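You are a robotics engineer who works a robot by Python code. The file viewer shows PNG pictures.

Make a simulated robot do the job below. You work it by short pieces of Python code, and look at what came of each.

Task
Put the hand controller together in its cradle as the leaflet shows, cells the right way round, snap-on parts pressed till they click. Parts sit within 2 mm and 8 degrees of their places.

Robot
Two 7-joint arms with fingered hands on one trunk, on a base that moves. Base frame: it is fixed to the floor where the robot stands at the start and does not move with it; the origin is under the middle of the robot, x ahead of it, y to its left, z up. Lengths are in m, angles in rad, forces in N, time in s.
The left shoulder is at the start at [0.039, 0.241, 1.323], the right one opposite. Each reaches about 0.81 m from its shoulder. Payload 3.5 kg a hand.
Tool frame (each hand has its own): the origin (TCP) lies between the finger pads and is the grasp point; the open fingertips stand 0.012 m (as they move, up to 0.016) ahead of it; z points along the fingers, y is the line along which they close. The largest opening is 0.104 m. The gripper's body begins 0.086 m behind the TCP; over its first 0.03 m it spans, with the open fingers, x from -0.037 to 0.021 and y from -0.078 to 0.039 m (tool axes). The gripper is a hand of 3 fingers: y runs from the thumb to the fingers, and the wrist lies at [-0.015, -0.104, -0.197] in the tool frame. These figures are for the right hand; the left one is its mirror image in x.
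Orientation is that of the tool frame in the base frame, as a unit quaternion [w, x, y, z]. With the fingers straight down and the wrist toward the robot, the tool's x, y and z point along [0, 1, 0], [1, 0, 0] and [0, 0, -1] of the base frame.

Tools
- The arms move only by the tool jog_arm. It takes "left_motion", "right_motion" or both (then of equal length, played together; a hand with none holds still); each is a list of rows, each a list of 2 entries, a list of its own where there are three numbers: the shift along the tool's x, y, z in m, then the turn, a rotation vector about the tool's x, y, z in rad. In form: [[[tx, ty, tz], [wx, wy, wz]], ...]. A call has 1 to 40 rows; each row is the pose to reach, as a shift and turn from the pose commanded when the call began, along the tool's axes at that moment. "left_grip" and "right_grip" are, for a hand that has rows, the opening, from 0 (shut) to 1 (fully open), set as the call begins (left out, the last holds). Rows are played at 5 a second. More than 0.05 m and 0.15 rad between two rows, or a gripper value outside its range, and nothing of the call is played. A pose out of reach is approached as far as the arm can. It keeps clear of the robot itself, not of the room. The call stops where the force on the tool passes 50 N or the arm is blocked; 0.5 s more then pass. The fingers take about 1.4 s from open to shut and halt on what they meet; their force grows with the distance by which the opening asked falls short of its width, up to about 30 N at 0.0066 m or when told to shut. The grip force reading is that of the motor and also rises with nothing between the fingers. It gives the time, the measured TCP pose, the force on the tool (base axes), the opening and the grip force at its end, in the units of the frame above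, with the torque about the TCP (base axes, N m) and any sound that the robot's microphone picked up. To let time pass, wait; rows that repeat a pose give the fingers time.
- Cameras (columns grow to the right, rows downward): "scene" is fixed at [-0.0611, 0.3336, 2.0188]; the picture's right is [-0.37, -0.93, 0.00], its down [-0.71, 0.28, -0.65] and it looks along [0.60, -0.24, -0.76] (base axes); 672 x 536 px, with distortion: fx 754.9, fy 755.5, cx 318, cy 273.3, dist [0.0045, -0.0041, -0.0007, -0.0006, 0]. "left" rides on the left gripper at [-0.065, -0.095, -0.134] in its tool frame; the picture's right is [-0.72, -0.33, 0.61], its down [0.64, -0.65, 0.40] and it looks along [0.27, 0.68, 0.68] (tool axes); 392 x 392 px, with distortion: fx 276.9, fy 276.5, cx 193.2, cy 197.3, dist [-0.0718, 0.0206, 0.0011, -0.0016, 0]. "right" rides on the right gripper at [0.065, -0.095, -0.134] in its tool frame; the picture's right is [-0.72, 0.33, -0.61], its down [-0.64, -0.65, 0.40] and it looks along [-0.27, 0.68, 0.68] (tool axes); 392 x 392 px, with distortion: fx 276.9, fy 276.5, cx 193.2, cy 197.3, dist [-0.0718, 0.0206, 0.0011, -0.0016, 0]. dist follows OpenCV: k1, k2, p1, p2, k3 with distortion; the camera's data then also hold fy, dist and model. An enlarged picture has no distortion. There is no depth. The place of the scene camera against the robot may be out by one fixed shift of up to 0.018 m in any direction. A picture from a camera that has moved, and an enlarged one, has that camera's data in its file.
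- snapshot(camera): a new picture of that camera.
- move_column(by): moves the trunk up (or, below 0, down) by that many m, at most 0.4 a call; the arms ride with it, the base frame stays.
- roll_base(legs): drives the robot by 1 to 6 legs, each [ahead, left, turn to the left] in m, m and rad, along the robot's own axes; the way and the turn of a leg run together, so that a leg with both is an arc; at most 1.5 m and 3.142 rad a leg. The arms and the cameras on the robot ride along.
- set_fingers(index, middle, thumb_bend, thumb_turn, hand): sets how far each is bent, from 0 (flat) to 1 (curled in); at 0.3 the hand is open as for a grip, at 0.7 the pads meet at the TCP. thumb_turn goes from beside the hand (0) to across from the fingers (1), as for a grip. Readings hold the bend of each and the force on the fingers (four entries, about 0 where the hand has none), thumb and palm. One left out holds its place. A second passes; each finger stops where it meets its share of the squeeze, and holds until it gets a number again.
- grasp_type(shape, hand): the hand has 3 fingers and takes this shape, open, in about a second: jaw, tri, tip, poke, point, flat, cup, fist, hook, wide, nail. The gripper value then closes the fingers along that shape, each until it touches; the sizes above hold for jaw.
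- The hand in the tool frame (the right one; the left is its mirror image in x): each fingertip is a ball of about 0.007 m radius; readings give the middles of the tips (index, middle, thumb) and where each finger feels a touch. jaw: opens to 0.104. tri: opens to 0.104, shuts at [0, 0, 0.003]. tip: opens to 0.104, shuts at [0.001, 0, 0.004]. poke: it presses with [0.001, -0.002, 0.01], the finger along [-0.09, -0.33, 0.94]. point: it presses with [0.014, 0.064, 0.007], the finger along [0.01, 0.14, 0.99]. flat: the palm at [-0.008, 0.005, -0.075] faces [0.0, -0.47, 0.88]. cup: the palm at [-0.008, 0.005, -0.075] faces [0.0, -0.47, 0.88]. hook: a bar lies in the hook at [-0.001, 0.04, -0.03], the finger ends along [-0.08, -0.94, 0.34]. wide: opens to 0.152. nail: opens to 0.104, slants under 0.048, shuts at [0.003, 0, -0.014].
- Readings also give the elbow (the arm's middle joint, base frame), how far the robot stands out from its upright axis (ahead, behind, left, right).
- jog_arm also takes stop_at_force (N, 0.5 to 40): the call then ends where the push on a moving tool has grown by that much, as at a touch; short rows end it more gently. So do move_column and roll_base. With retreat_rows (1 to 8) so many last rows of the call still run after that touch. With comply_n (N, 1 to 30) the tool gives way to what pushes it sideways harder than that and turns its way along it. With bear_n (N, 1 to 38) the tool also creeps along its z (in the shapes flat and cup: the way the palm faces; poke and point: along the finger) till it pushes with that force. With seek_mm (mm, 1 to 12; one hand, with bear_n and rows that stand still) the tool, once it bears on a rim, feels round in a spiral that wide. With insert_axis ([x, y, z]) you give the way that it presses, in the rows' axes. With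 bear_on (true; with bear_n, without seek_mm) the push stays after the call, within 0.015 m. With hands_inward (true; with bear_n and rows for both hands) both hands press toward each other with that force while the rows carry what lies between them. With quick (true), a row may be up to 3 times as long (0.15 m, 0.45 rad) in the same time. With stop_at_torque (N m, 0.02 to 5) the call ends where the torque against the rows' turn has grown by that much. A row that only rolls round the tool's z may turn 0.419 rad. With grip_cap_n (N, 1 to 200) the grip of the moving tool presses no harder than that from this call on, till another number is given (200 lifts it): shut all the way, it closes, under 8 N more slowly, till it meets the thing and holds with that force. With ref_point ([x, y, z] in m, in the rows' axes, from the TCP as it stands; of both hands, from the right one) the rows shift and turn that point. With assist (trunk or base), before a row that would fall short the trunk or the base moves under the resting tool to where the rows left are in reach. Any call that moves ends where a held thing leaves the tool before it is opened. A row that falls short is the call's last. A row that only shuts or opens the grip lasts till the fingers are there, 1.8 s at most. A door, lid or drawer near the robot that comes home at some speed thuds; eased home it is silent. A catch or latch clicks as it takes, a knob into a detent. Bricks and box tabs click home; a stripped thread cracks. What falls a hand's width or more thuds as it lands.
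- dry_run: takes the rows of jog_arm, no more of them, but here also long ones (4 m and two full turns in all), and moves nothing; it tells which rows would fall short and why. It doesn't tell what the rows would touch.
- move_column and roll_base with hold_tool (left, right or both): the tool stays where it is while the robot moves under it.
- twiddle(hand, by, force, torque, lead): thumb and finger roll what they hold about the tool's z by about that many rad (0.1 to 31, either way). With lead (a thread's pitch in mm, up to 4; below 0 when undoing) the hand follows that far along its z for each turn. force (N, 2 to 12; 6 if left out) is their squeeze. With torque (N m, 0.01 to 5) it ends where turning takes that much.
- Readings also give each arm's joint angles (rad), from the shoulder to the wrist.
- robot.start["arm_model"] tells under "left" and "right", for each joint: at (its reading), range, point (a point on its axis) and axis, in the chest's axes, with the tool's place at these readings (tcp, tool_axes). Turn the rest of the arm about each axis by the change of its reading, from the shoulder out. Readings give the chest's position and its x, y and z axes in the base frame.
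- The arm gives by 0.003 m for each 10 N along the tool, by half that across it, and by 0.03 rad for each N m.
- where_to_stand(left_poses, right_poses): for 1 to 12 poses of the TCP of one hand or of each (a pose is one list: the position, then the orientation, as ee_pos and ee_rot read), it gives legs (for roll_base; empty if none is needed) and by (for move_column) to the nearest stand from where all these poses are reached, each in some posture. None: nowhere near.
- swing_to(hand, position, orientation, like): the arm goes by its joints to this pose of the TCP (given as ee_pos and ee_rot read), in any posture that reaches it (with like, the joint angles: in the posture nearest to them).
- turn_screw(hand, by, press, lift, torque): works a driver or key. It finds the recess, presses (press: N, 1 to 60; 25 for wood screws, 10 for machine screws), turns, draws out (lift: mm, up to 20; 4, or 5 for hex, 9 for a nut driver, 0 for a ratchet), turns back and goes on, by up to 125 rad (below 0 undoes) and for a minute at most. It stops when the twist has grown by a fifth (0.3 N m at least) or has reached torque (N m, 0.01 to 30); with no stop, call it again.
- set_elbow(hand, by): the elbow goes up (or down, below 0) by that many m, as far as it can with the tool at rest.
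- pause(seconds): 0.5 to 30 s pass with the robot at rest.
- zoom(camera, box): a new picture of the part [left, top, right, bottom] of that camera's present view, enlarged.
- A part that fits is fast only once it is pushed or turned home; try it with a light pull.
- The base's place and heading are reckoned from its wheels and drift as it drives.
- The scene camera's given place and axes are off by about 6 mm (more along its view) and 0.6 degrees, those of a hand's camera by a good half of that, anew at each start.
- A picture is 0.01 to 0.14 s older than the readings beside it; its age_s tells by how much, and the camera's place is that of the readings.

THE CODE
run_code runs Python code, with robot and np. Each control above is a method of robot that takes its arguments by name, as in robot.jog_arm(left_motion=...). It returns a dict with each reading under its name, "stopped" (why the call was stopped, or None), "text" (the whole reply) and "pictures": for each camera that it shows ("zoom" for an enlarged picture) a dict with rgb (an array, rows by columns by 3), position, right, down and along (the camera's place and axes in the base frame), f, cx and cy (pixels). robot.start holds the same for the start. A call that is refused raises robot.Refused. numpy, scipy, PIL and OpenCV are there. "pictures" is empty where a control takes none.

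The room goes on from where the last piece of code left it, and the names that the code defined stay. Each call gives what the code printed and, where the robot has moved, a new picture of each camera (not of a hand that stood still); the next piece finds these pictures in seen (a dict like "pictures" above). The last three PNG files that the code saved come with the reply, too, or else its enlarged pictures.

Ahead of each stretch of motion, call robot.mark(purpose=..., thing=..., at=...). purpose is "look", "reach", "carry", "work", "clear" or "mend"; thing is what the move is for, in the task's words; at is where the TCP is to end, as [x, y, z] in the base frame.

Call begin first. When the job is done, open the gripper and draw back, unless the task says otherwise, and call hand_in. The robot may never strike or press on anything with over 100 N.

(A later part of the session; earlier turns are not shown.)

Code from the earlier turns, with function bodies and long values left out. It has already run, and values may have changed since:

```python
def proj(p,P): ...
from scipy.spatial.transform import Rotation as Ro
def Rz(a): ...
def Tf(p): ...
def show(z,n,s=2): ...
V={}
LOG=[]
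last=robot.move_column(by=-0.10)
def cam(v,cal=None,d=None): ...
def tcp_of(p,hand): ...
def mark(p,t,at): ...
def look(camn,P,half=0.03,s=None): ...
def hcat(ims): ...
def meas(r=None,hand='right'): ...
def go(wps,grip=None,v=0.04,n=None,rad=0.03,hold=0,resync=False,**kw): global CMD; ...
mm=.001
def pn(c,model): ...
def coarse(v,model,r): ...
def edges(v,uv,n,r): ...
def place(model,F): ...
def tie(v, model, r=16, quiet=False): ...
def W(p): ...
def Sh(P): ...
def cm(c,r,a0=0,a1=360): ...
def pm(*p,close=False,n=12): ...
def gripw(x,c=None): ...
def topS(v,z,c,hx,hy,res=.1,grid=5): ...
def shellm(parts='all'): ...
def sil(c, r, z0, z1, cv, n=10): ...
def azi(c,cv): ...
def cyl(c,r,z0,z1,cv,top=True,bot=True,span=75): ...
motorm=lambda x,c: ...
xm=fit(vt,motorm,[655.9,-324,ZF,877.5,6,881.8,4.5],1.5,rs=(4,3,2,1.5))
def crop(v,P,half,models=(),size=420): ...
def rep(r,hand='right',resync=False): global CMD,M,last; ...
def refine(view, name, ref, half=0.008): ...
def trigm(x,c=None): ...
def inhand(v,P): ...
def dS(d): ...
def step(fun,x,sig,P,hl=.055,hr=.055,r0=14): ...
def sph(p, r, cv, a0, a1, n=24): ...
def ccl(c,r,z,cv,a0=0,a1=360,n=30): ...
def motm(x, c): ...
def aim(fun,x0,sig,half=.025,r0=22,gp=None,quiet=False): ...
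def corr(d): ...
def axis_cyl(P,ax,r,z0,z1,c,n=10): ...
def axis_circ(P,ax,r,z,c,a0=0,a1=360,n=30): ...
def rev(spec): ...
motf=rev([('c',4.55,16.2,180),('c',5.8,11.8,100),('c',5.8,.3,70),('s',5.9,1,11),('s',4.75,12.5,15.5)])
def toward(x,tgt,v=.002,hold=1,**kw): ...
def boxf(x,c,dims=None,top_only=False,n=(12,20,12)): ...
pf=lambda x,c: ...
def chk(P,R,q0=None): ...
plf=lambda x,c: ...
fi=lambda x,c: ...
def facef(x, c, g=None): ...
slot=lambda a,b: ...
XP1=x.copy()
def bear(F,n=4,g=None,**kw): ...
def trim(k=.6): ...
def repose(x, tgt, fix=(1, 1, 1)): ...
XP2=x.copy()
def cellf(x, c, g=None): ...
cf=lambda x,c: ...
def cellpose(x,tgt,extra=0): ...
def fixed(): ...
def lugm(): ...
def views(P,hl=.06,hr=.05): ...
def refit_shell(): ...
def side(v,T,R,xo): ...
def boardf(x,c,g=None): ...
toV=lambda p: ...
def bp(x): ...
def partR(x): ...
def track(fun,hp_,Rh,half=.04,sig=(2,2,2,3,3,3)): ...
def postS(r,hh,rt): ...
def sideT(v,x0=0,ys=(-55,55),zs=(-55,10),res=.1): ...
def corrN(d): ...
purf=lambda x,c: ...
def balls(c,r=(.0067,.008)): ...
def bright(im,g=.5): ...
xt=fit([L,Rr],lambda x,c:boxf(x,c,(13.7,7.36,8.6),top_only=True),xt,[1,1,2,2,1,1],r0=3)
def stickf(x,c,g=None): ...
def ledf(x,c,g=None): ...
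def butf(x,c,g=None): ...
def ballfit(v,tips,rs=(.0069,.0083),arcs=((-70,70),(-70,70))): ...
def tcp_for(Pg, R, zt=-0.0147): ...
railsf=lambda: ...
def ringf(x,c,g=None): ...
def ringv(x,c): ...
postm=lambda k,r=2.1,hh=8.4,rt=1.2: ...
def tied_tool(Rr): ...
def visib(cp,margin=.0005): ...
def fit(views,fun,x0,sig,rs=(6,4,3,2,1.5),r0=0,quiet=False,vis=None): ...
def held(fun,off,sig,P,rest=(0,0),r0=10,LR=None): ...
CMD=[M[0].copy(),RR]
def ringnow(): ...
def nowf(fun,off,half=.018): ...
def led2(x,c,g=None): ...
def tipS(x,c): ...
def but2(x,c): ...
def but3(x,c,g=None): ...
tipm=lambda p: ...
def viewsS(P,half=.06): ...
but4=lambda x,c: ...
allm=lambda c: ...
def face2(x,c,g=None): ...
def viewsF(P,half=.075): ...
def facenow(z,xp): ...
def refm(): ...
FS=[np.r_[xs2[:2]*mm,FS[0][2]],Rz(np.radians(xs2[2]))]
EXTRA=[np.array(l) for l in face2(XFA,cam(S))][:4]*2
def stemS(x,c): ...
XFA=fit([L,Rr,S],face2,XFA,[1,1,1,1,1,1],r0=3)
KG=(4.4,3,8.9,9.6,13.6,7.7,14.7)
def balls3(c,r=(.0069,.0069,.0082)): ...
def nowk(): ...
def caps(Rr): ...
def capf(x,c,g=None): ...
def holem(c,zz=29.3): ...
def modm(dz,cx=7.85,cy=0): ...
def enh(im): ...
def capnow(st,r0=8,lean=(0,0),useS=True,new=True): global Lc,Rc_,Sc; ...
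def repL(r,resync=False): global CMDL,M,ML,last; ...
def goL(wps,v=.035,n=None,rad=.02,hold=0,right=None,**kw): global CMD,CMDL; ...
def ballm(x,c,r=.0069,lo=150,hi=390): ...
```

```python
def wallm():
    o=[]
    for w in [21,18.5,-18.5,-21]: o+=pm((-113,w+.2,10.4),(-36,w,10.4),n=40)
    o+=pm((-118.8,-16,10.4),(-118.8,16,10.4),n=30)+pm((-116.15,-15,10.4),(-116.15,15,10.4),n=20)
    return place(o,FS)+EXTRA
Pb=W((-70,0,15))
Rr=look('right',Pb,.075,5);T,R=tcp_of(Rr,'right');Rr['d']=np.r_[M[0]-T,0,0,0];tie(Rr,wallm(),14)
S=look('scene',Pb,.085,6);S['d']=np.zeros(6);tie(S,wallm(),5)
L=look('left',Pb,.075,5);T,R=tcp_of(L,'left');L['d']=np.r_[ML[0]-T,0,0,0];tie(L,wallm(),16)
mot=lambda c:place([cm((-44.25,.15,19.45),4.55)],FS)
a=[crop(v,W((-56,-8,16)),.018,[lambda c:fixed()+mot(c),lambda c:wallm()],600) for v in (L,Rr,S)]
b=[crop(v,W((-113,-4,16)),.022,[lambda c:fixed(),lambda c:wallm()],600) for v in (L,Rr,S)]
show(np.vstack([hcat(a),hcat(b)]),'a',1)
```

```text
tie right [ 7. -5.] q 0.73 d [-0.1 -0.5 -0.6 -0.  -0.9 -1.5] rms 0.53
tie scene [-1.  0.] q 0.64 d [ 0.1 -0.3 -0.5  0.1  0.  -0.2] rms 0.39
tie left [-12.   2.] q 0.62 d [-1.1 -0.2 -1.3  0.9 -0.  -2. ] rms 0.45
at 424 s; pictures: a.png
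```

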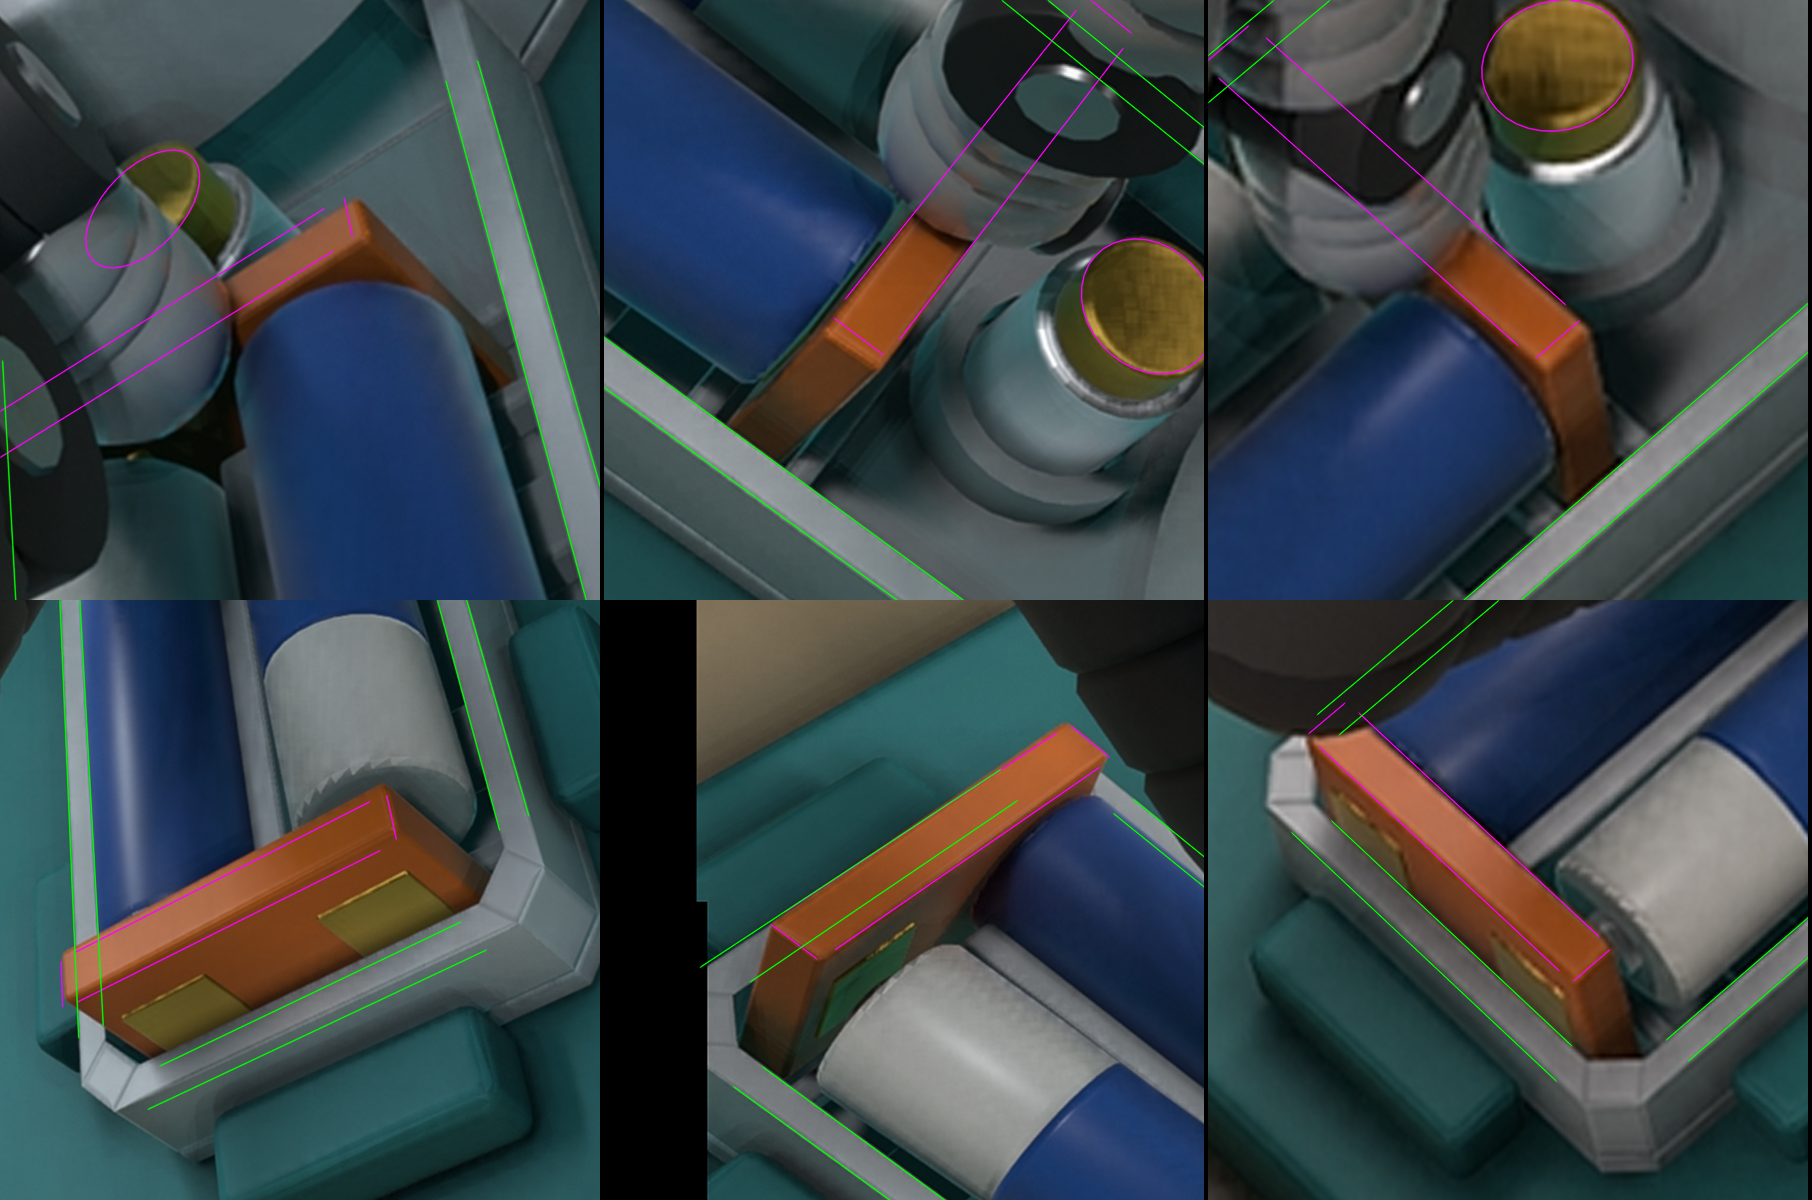

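```python
def ptop(x,c,part='all'):
    R=Rz(np.radians(x[3]-90))@Ro.from_rotvec(np.radians([x[4],x[5],0])).as_matrix()
    y1=-5 if part=='near' else 14.9
    o=pm((1.9,y1,0),(1.9,-14.9,0),(-1.9,-14.9,0),(-1.9,y1,0),n=16)
    if part=='all': o+=pm((1.9,14.9,0),(-1.9,14.9,0),n=8)
    return place(o,(np.array(x[:3])*mm,R))
p1=fit([L,Rr,S],lambda x,c:ptop(x,c,'near'),np.r_[W((-57.1,0,19.9))*1000,0,0,0],[1,1,1,1,1,1],r0=4);print(Sh(p1[:3]*mm))
p2=fit([L,Rr,S],ptop,np.r_[W((-113.45,.15,20.3))*1000,0,0,0],[1,1,1,1,1,1],r0=4);print(Sh(p2[:3]*mm))
a=[crop(v,W((-56,-8,16)),.018,[lambda c:ptop(p1,c,'near')],600) for v in (L,Rr,S)]
b=[crop(v,W((-113,-4,16)),.022,[lambda c:ptop(p2,c)],600) for v in (L,Rr,S)]
show(np.vstack([hcat(a),hcat(b)]),'a',1)
```

```text
fit [673.75 -11.2  893.15   0.97  -0.2    0.22] +- [0.07 0.11 0.15 0.61 0.78 0.82] w [0.59, 0.62, 0.74]
[-57.1103  -0.1324  19.5542]
fit [673.12  45.02 894.71   1.05  -0.15   0.55] +- [0.05 0.02 0.05 0.18 0.2  0.8 ] w [0.49, 0.61, 0.41]
[-113.3354   -0.4716   21.1081]
at 424 s; pictures: a.png
```

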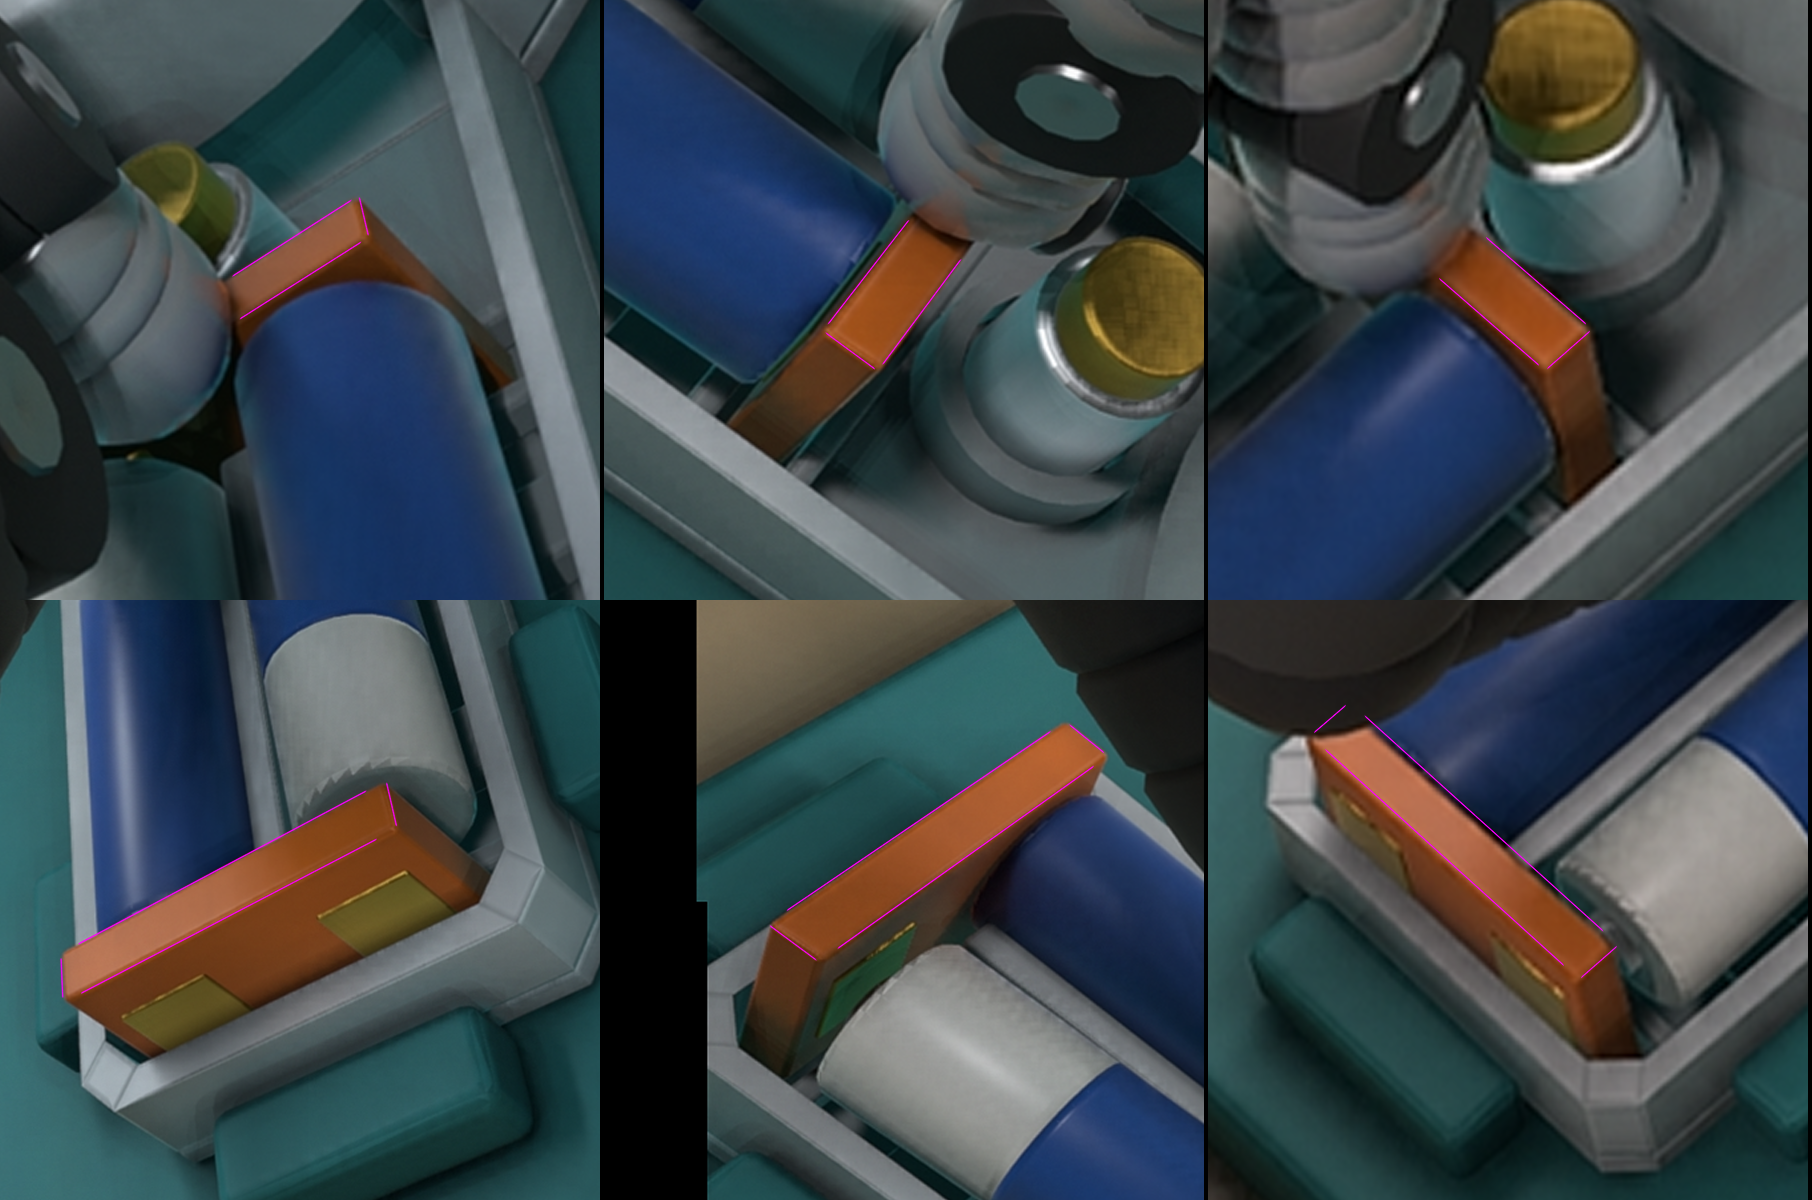

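```python
go([(CMD[0],CMD[1])],grip=0,n=2,hold=2,grip_cap_n=18)
print('left',last['left_wrist_force'])
z0=M[0][2]
go([(CMD[0]+[0,0,.0035],CMD[1])],n=5,hold=2,stop_at_force=10.0)
print('rise',(M[0][2]-z0)*1000,last['stopped'],last['right_wrist_force'],'left',last['left_wrist_force'])
```

```text
t 426.0 meas [673.7, -68.2, 902.9] [-0.3, -1.1, -0.2] cmd [674.0, -67.2, 905.4] F [1.0, 0.1, -0.0] open 0.0648 grip 17.7 [11.3, 6.7, 0.0, 0.0, 15.6, 0.1]
   tips [[6.1, 38.9, 4.3], [-10.9, 39.9, 4.5], [0.4, -40.2, 2.4]] touch [[6.1, 36.0, 4.5], [-10.0, 35.0, 3.7], [-0.8, -35.7, 2.6]] q [1.51, 0.09, -1.81, 1.73, 0.71, -1.53, 1.87]
left [-1.3, -0.2, 19.3]
t 427.6 meas [674.2, -68.4, 903.2] [-0.2, -1.0, -0.2] cmd [674.0, -67.2, 908.9] F [0.3, 0.8, -7.1] open 0.0647 grip 18.2 [11.0, 6.0, 0.0, 0.0, 16.8, 0.0]
   tips [[6.1, 38.9, 4.3], [-10.8, 39.6, 4.2], [0.4, -40.2, 2.4]] touch [[5.2, 35.6, 3.3], [-10.2, 35.1, 4.3], [-1.5, -35.1, 2.8]] q [1.51, 0.09, -1.81, 1.74, 0.71, -1.53, 1.87]
rise 0.3504878889961649 None [-0.2, 1.2, -7.0] left [-0.8, -1.2, 21.0]
at 428 s; pictures: scene, right
```

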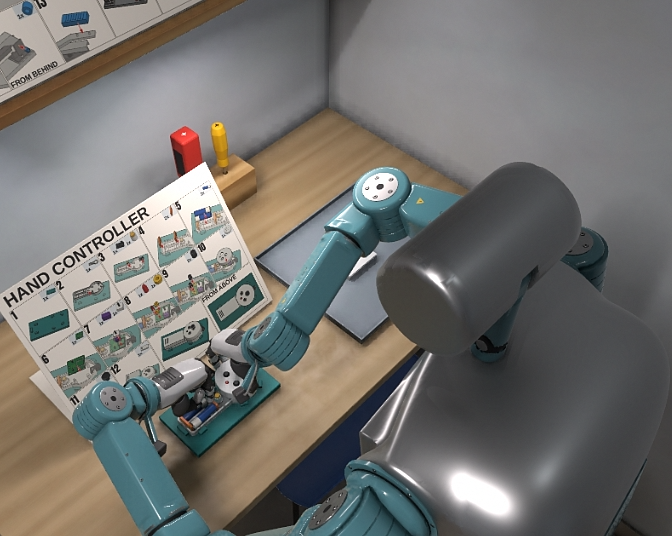

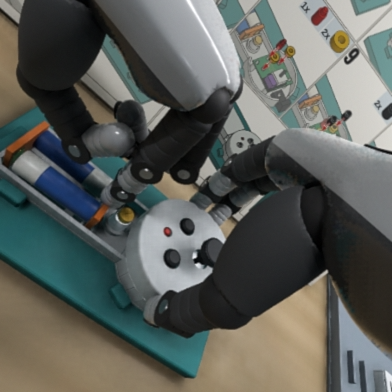

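```python
go([(CMD[0]+[0,0,.0016],CMD[1])],n=3,hold=2,stop_at_force=6.0)
print('rise',(M[0][2]-z0)*1000,last['stopped'],last['right_wrist_force'],'left',last['left_wrist_force'],meas(last,'left')[0])
```

```text
t 429.9 meas [674.3, -68.9, 907.2] [-0.2, -1.1, -0.2] cmd [674.0, -67.2, 910.5] F [0.1, -0.0, -0.2] open 0.0642 grip 18.0 [10.6, 6.4, 0.1, 0.0, 16.5, 0.0]
   tips [[6.9, 39.1, 4.5], [-10.8, 39.6, 4.2], [-1.5, -39.4, 3.2]] touch [[5.7, 34.6, 4.0], [-9.9, 34.1, 4.0], [-1.8, -36.1, 2.7]] q [1.52, 0.09, -1.8, 1.74, 0.71, -1.54, 1.87]
   >> heard: pop
rise 4.302042831287212 None [-1.1, -0.4, 0.6] left [0.3, -2.1, 19.4] [ 0.6792 -0.0127  0.8989]
at 430 s; pictures: scene, right
```

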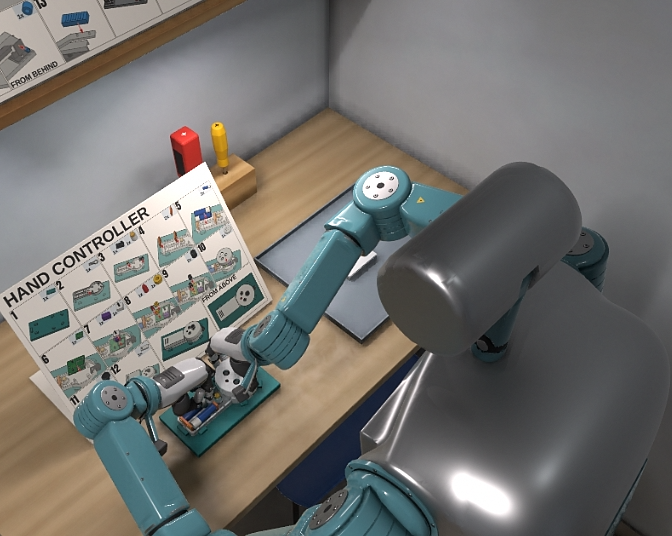

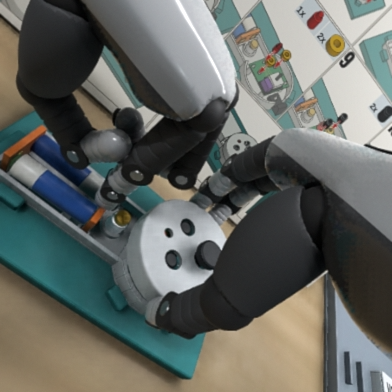

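```python
Pt_=W((27,0,12))
ims=[]
for k in ['R11','L11','S11','R20','L20','S20']:
    try: ims.append(crop(V[k],Pt_,.028,[],500))
    except Exception as e: print(k,e)
show(np.vstack([hcat(ims[:3]),hcat(ims[3:6])]),'a',1)
Pt2=W((-80,0,8));ims=[]
for k in ['R8','R10b','L8','L9','L10','S10']:
    try: ims.append(crop(V[k],Pt2,.045,[],500))
    except Exception as e: print(k,e)
show(np.vstack([hcat(ims[:3]),hcat(ims[3:6])]),'b',1)
print([ (i,r['t']) for i,r in enumerate(LOG) if r.get('pictures')][:10])
```

```text
[]
at 430 s; pictures: a.png, b.png
```

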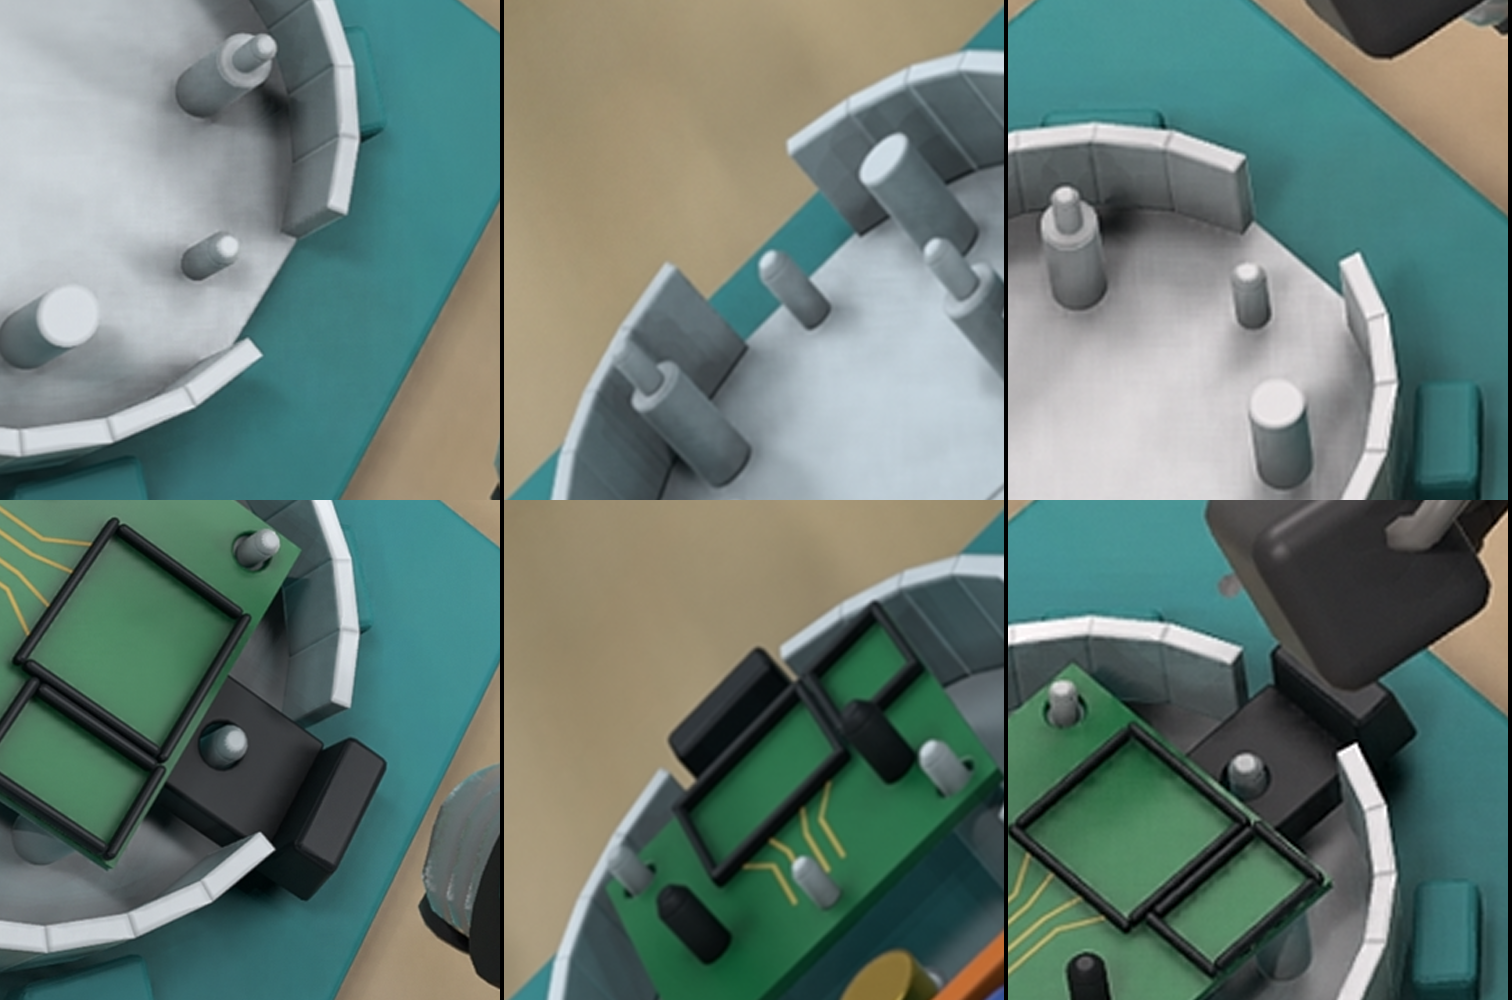

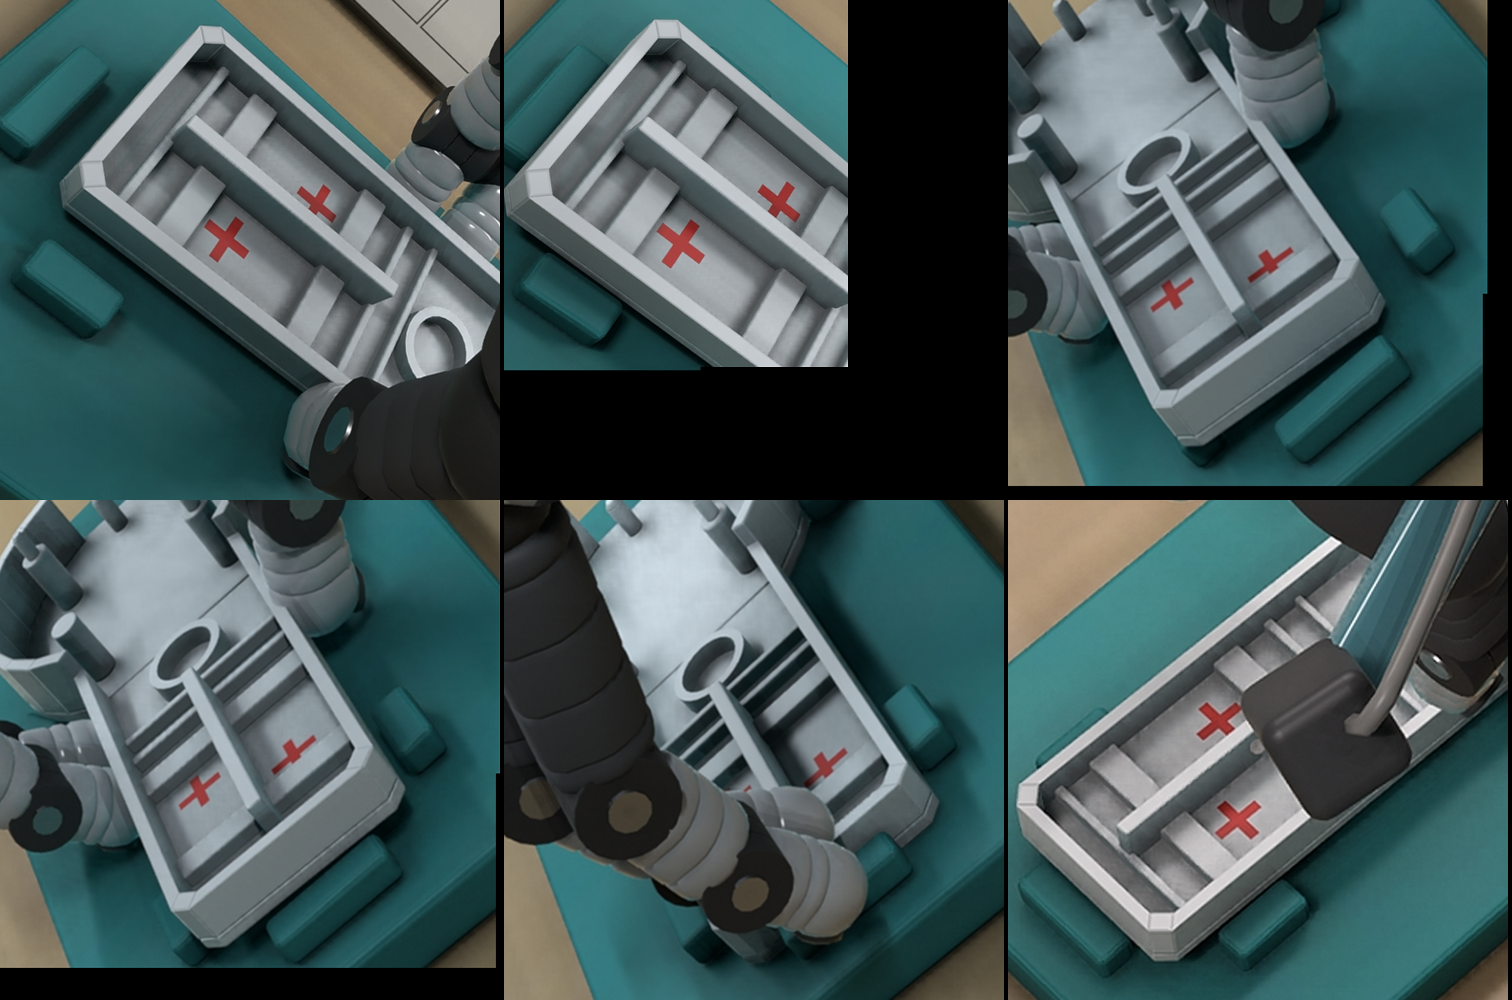

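```python
vs=[V[k] for k in ('R11','L11','S11')]
basef=lambda x,c:[axis_circ(np.array(x[:3])*mm,np.array([0,0,1.]),x[3],0,c,-70,70,16)]
for nm,p,r_ in (('pivot',(26.5,0,2.5),2.0),('post',(14.35,-17,2.5),3.1),('post2',(16.5,17,2.5),3.1)):
    xx=fit(vs,basef,np.r_[W(p)*1000,r_],[1.5,1.5,1.5,.1],r0=6);print(nm,Sh(xx[:3]*mm))
    if nm=='pivot': xpv=xx
vt=[V[k] for k in ('R20','S20')]
xtg=fit(vt,lambda x,c:trigm(x),np.r_[W((26.5,0,8.5))*1000,0,0,0],[1.5,1.5,2,4,2,2],r0=8);print('trigger top',Sh(xtg[:3]*mm))
# side of the trigger's plate: find its thickness
def tside(x,c):
    R=Rz(np.radians(xtg[3]-90));o=pm((10.7,-7.25,-x[0]),(-5.9,-7.25,-x[0]),n=20)
    return place(o,(xtg[:3]*mm,R))
a=[crop(v,Pt_,.018,[lambda c:trigm(xtg),lambda c:sum([tside([t],c) for t in (4,5,6,7)],[])],600) for v in vt]+[crop(vs[0],Pt_,.018,[lambda c:basef(xpv,c)],600)]
b=[crop(V[k],W((348,-21,-5)),.02,[],600) for k in ('R12','R12b','R13')]
show(np.vstack([hcat(a),hcat(b)]),'a',1)
```

```text
fit [673.69 -93.05 875.94   2.  ] +- [0.12 0.14 0.15 0.09] w [0.84, 0.94, 0.73]
pivot [24.7344 -0.6205  2.3371]
fit [656.7  -81.99 875.73   3.12] +- [0.15 0.13 0.2  0.09] w [0.9, 0.48, 0.75]
post [ 13.5826 -17.547    2.1345]
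fit [690.57 -82.03 875.97   3.12] +- [0.12 0.13 0.15 0.09] w [0.93, 0.93, 0.81]
post2 [13.8032 16.3207  2.3663]
fit [674.67 -93.68 882.01   0.22   1.41  -0.58] +- [0.3  0.2  0.65 0.63 1.25 0.77] w [0.59, 0.39]
trigger top [25.3689  0.3559  8.4067]
at 430 s; pictures: a.png
```

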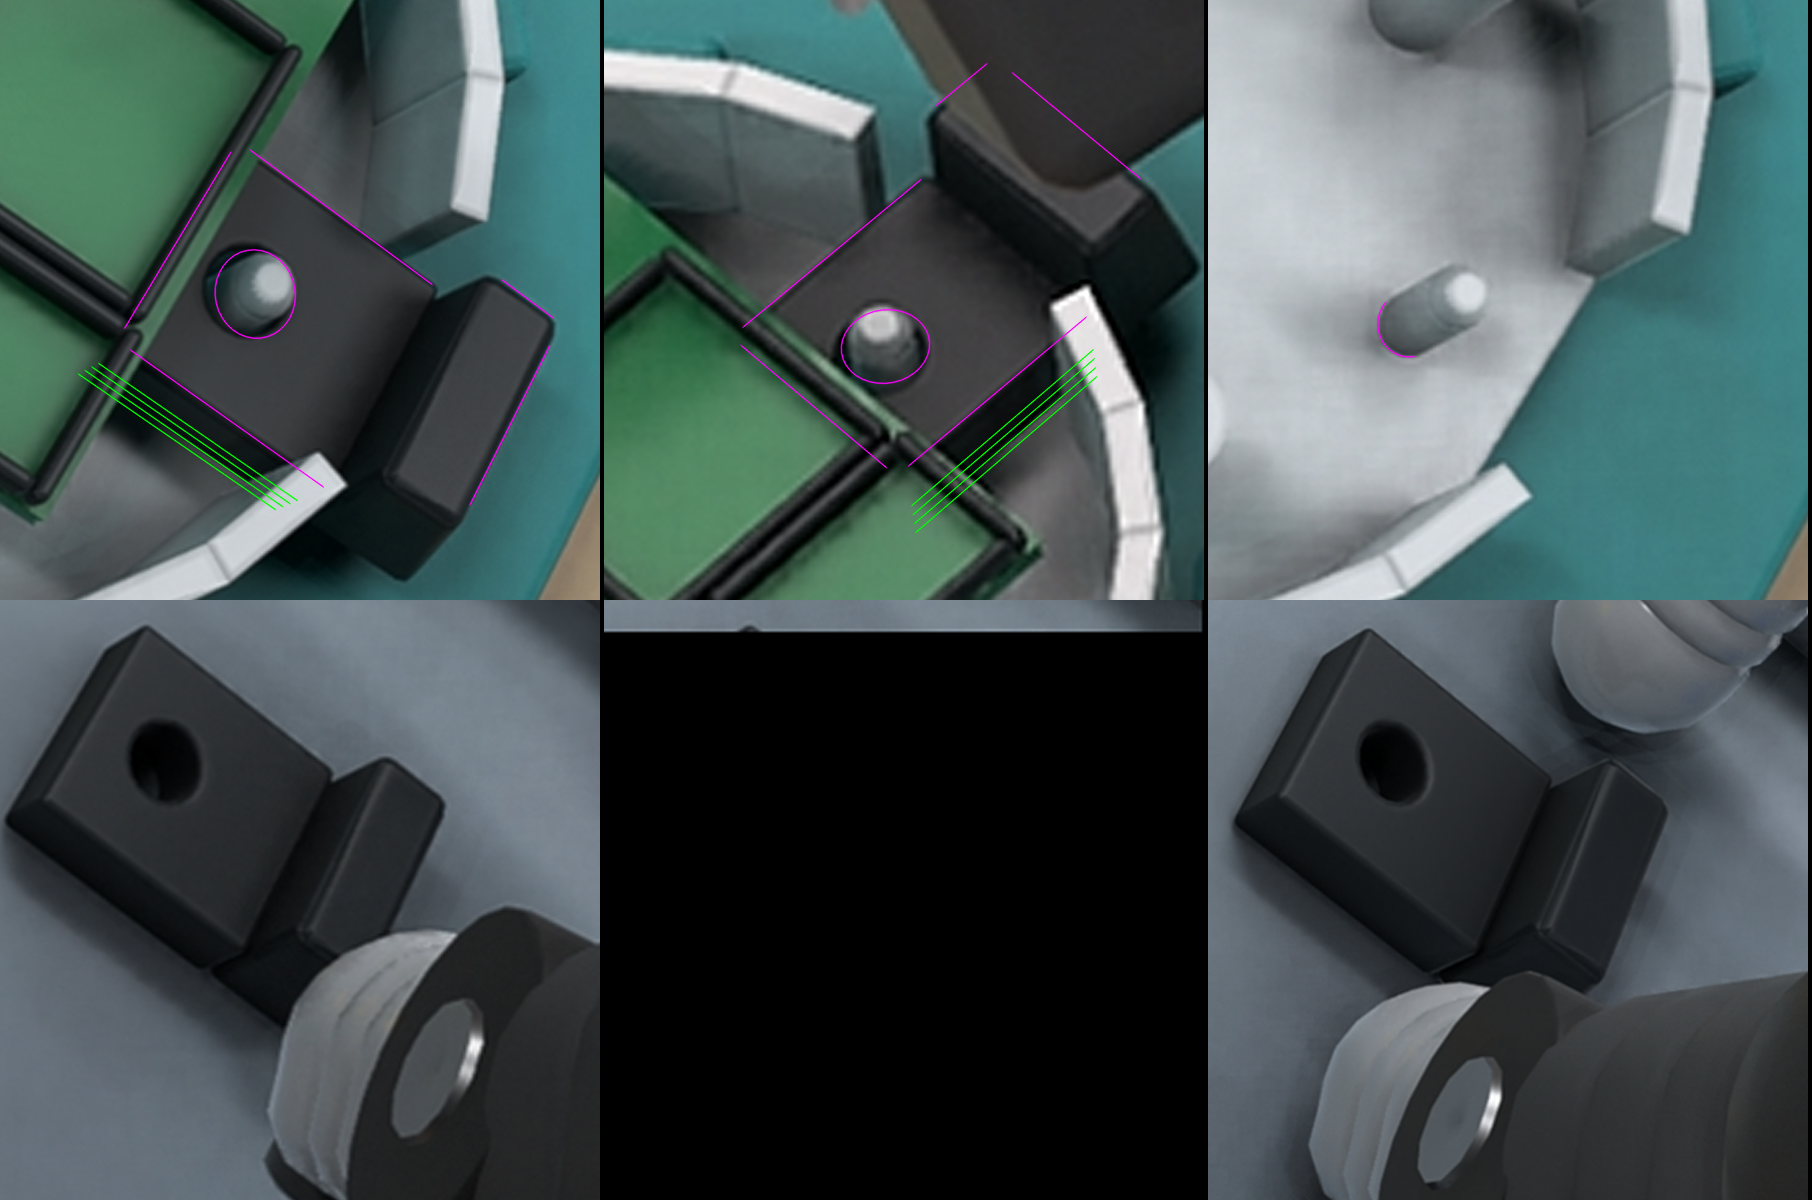

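```python
print(motf.__closure__[0].cell_contents)
Pmo=np.array([.6562,-.3242,.873]);cand=[]
for k in V:
    c=cam(V[k]);q=(Pmo-c['position'])@c['along']
    if q<=0.02: continue
    uv=proj(c,Pmo);h_,w_=V[k]['rgb'].shape[:2]
    if 10<uv[0]<w_-10 and 10<uv[1]<h_-10: cand.append(k)
print(cand)
def motg(x,c): return rev([('c',x[5],0.1,75),('s',x[5],.5,x[6]-.5),('c',x[5],x[6],70),('c',x[7],x[8],180)])(np.r_[x[:3],0,0],c)
ims=[]
for k in cand:
    xx=fit([V[k]],motg,[656.2,-324.2,865.3,0,0,5.56,12.3,4.5,16.5],[3,3,.01,.01,.01,.3,2,.3,2],r0=10,quiet=True);print(k,xx.round(2))
    ims.append(crop(V[k],Pmo,.016,[lambda c:motg(xx,c)],400))
show(hcat(ims[:5]),'a',1)
# in the shell
xx=fit([Rr,S],lambda x,c:rev([('c',8.37,x[3],80),('c',x[4],x[5],70),('c',x[6],x[7],180)])(np.r_[x[:3],0,0],c),np.r_[W((-44.2,.1,0))*1000,6.2,5.56,15.3,4.5,19.45],[.5,.5,.01,.3,.2,1,.2,1],r0=3)
```

```text
[('c', 4.55, 16.2, 180), ('c', 5.8, 11.8, 100), ('c', 5.8, 0.3, 70), ('s', 5.9, 1, 11), ('s', 4.75, 12.5, 15.5)]
['R0', 'L0', 'R1', 'R2', 'C', 'SL', 'L3', 'L12', 'R12b', 'L13']
R0 [ 656.33 -323.86  865.3    -0.      0.      5.63   14.07    4.44   16.4 ]
L0 [ 654.77 -323.92  865.3    -0.     -0.      5.73   12.39    4.52   18.6 ]
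R1 [ 656.14 -324.22  865.3    -0.      0.      5.64   11.5     4.49   16.7 ]
R2 [ 656.17 -324.4   865.3    -0.     -0.      5.53   11.47    4.49   15.37]
C [ 655.54 -323.55  865.3    -0.     -0.      5.53   14.47    4.42   16.97]
SL [ 653.09 -321.66  865.3    -0.      0.      5.65   12.93    4.52   16.1 ]
L3 [ 657.82 -325.7   865.3     0.      0.      5.59   12.79    4.61   15.91]
L12 [ 656.12 -324.99  865.3    -0.     -0.      5.8    12.16    4.69   15.64]
R12b [ 656.16 -324.32  865.3    -0.     -0.      5.53   11.75    4.51   15.79]
L13 [ 656.06 -325.21  865.3     0.      0.      5.82   12.15    4.66   15.68]
fit [674.02 -24.09 873.6    6.19   5.56  15.3    4.63  19.8 ] +- [0.15 0.06 0.01 0.25 0.14 0.39 0.04 0.24] w [0.61, 0.58]
at 430 s; pictures: none, as the robot has not moved
```

```python
def faceV(dz,r0=8,half=.075,P=None):
    global Lc,Rc_,Sc
    P=W((-20,0,25)) if P is None else P
    Rr=look('right',P+[0,.015,0],half+.015,4);T,R=tcp_of(Rr,'right');Rr['d']=np.r_[M[0]-T,0,0,0];tie(Rr,basem(),14)
    S=look('scene',P+[0,.02,0],half+.015,6);S['d']=np.zeros(6);tie(S,basem(),5)
    L=look('left',P+[0,.02,0],half+.01,5);T,R=tcp_of(L,'left');L['d']=np.r_[meas(last,'left')[0]-T,0,0,0];tie(L,basem(),16)
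    Lc,Rc_,Sc=L,Rr,S
    xf=fit([L,Rr,S],face2,XFA+[0,0,dz,0,0,0],[1.5,1.5,2,2,2,2],r0=r0,vis=visib(caps(Rr)));print('plate',Sh(xf[:3]*mm).round(2),(xf-XFA).round(2))
    return xf
def basem():
    o=[]
    for w in [21,18.5,-18.5,-21]: o+=pm((-113,w+.2,10.4),(-36,w,10.4),n=40)
    o+=pm((-118.8,-16,10.4),(-118.8,16,10.4),n=30)+pm((-116.15,-15,10.4),(-116.15,15,10.4),n=20)
    return place(o,FS)+LUG
```

```text
at 430 s; pictures: none, as the robot has not moved
```

```python
LUG=fixed()[4:]+place([cm((-44.25,.15,19.45),4.55)],FS)
print(len(fixed()))
xf=faceV(4.3)
mark('mend','face plate',CMD[0]+[0,0,.013])
d=(XFA[:3]-xf[:3])*mm;d[2]=0
go([(CMD[0]+d+[0,0,.003],CMD[1]),(CMD[0]+d+[0,0,.013],CMD[1])],v=.003,rad=.001,hold=1)
xf=faceV(17.3)
show(hcat([crop(v,W((0,0,32)),.05,[lambda c:face2(xf,c)],620) for v in (Lc,Rc_,Sc)]),'a',1)
```

```text
8
tie right [ 6. -2.] q 0.74 d [ 0.2  0.1 -1.4  0.1  0.5 -0.5] rms 0.54
tie scene [-1.  1.] q 0.72 d [-0.1 -0.4 -0.1 -0.   0.  -0. ] rms 0.45
tie left [  0. -15.] q 0.43 d [ 1.   0.2 -0.9  0.7  0.2 -0.1] rms 0.59
fit [674.78 -68.54 908.76   0.43   0.14   0.57] +- [0.05 0.04 0.06 0.14 0.12 0.11] w [0.12, 0.59, 0.38]
plate [ 0.23  0.6  35.16] [ 0.82 -1.    3.85  1.23  0.01  0.62]
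t 432.0 meas [673.5, -66.7, 920.7] [-0.2, -1.2, -0.2] cmd [673.1, -66.2, 923.5] F [-0.1, -0.6, -0.3] open 0.0639 grip 17.7 [11.1, 6.6, 0.0, 0.2, 17.1, 0.0]
   tips [[6.9, 39.1, 4.5], [-10.8, 39.6, 4.2], [0.5, -39.8, 3.7]] touch [[6.3, 35.3, 5.3], [-9.8, 34.4, 4.7], [-1.7, -35.2, 3.1]] q [1.54, 0.09, -1.79, 1.75, 0.74, -1.55, 1.87]
tie right [ 5. -6.] q 0.66 d [ 0.4 -0.7 -0.8  0.2 -0.1  0.2] rms 0.52
tie scene [-1.  0.] q 0.68 d [-0.1 -0.4 -0.2 -0.   0.  -0. ] rms 0.41
tie left [-9. -4.] q 0.68 d [-1.6  0.   0.8  1.4  1.1 -2.7] rms 0.53
fit [673.33 -66.73 922.39   0.33   0.21   0.13] +- [0.04 0.03 0.03 0.14 0.08 0.07] w [0.56, 0.51, 0.33]
plate [-1.58 -0.84 48.79] [-0.62  0.81 17.47  1.12  0.08  0.19]
at 432 s; pictures: scene, right, a.png
```

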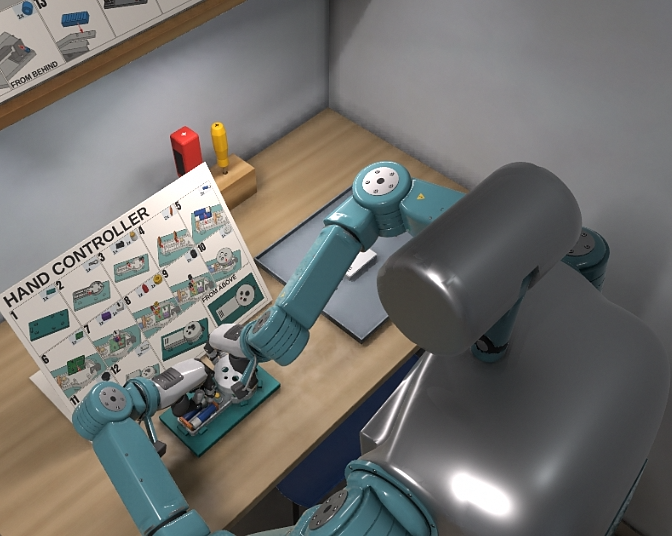

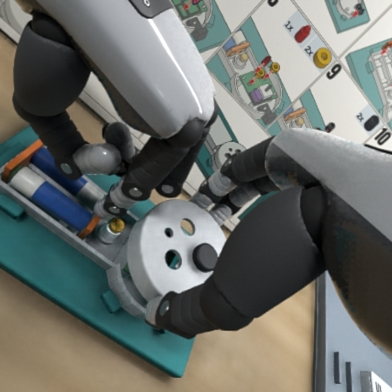

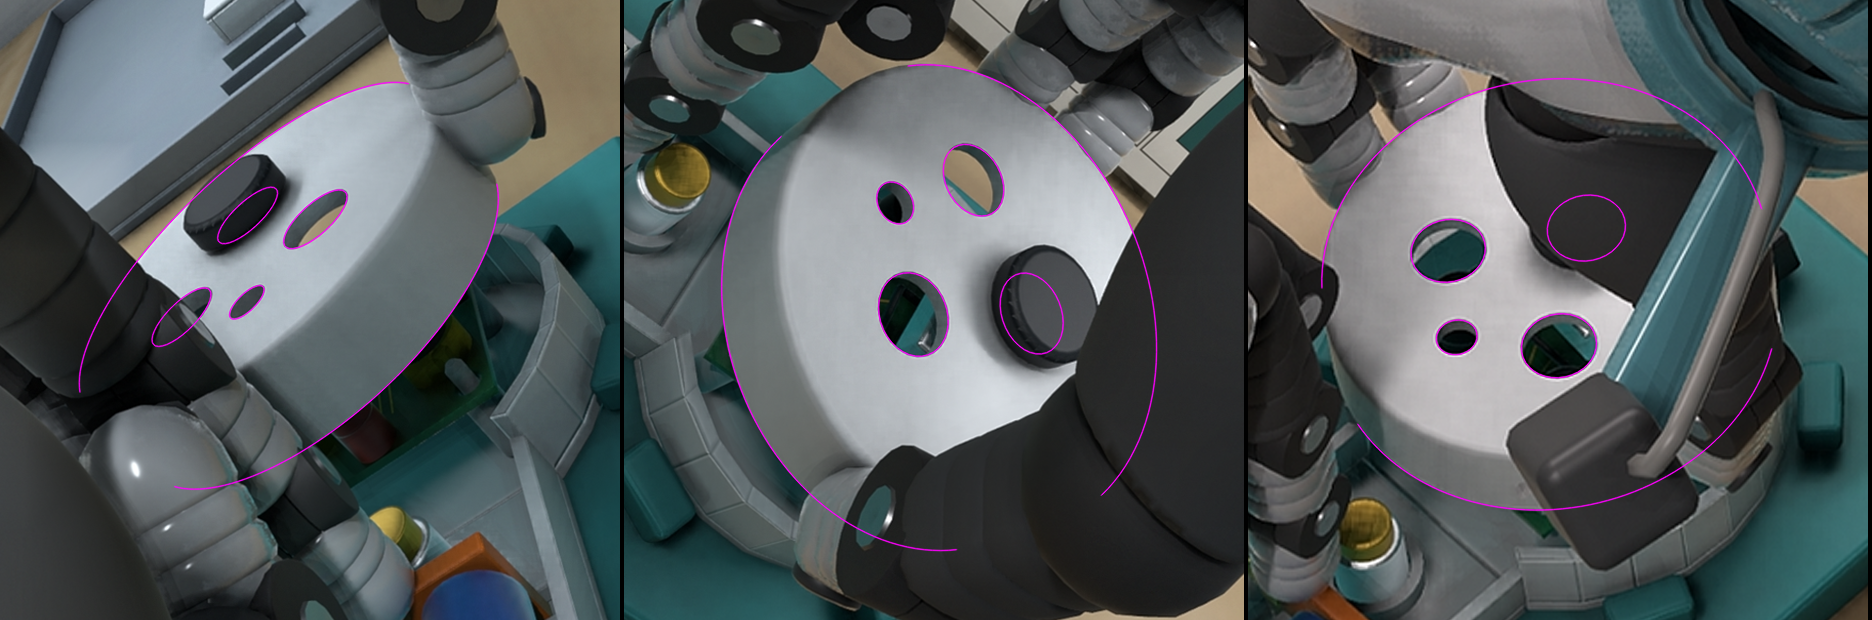

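```python
def capOn(xf,r0=6):
    R=Rz(np.radians(xf[3]-90));p0=xf[:3]+R@np.array([9,0,-9.6])
    f=lambda x,c:rev([('c',KG[2],KG[3],80),('s',KG[2],KG[3]+.3,KG[4]-.3),('c',KG[2],KG[4],180),('c',KG[5],KG[6],180)])(x,c)
    xc=fit([Lc,Rc_],f,np.r_[p0,0,0],[1.5,1.5,.2,.5,.5],r0=r0,vis=visib(caps(Rc_)));print('cap in plate',(R.T@(xc[:3]-xf[:3])).round(2));return xc
xc=capOn(xf)
CMDup=[CMD[0].copy(),CMD[1].copy()]
tgt=CMD[0]+dS((55,0,24))
mark('mend','face plate',tgt)
go([(CMD[0]+dS((3,0,16)),CMD[1]),(tgt,CMD[1])],v=.008,rad=.01,hold=1)
Pb=W((-10,0,20))
Rr=look('right',Pb,.075,5);T,R=tcp_of(Rr,'right');Rr['d']=np.r_[M[0]-T,0,0,0];tie(Rr,shellm('walls')+LUG,14)
S=look('scene',Pb+[0,.02,0],.085,6);S['d']=np.zeros(6);tie(S,shellm('walls')+LUG,5)
L=look('left',Pb+[0,.02,0],.085,5);T,R=tcp_of(L,'left');L['d']=np.r_[meas(last,'left')[0]-T,0,0,0];tie(L,shellm('walls')+LUG,16)
show(hcat([crop(v,W((8,0,25)),.045,[],620) for v in (L,Rr,S)]),'a',1)
xpu=np.r_[W((9.6,-15.6,16.65))*1000,0,0,0]
show(hcat([bright(crop(v,W((9,-14,22)),.018,[lambda c:purf(xpu,c)],620),.7) for v in (L,Rr,S)]),'b',1)
```

```text
fit [673.74 -75.87 913.71  -0.47   0.14] +- [0.1  0.11 0.06 0.34 0.32] w [0.55, 0.54]
cap in plate [ 9.14  0.35 -8.68]
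t 434.9 meas [673.7, -121.9, 944.4] [-0.2, -1.1, -0.2] cmd [673.4, -121.2, 947.5] F [-0.2, -0.5, 0.2] open 0.063 grip 17.8 [11.3, 6.6, 0.0, 0.0, 17.5, 0.0]
   tips [[6.9, 39.1, 4.5], [-10.8, 39.6, 4.2], [0.5, -39.8, 3.7]] touch [[5.9, 35.0, 4.7], [-9.3, 35.6, 3.8], [-1.1, -35.8, 2.8]] q [1.6, 0.28, -1.77, 1.96, 0.77, -1.57, 1.86]
tie right [ 2. -3.] q 0.48 d [ 0.5 -0.6  0.1 -0.3 -0.2 -0.6] rms 0.47
tie scene [-1.  0.] q 0.76 d [-0.5 -0.1  0.3 -0.1  0.   0.1] rms 0.40
tie left [-10.   1.] q 0.47 d [-1.6  0.3  0.7  0.3  1.7 -2.5] rms 0.57
at 435 s; pictures: scene, right, a.png, b.png
```

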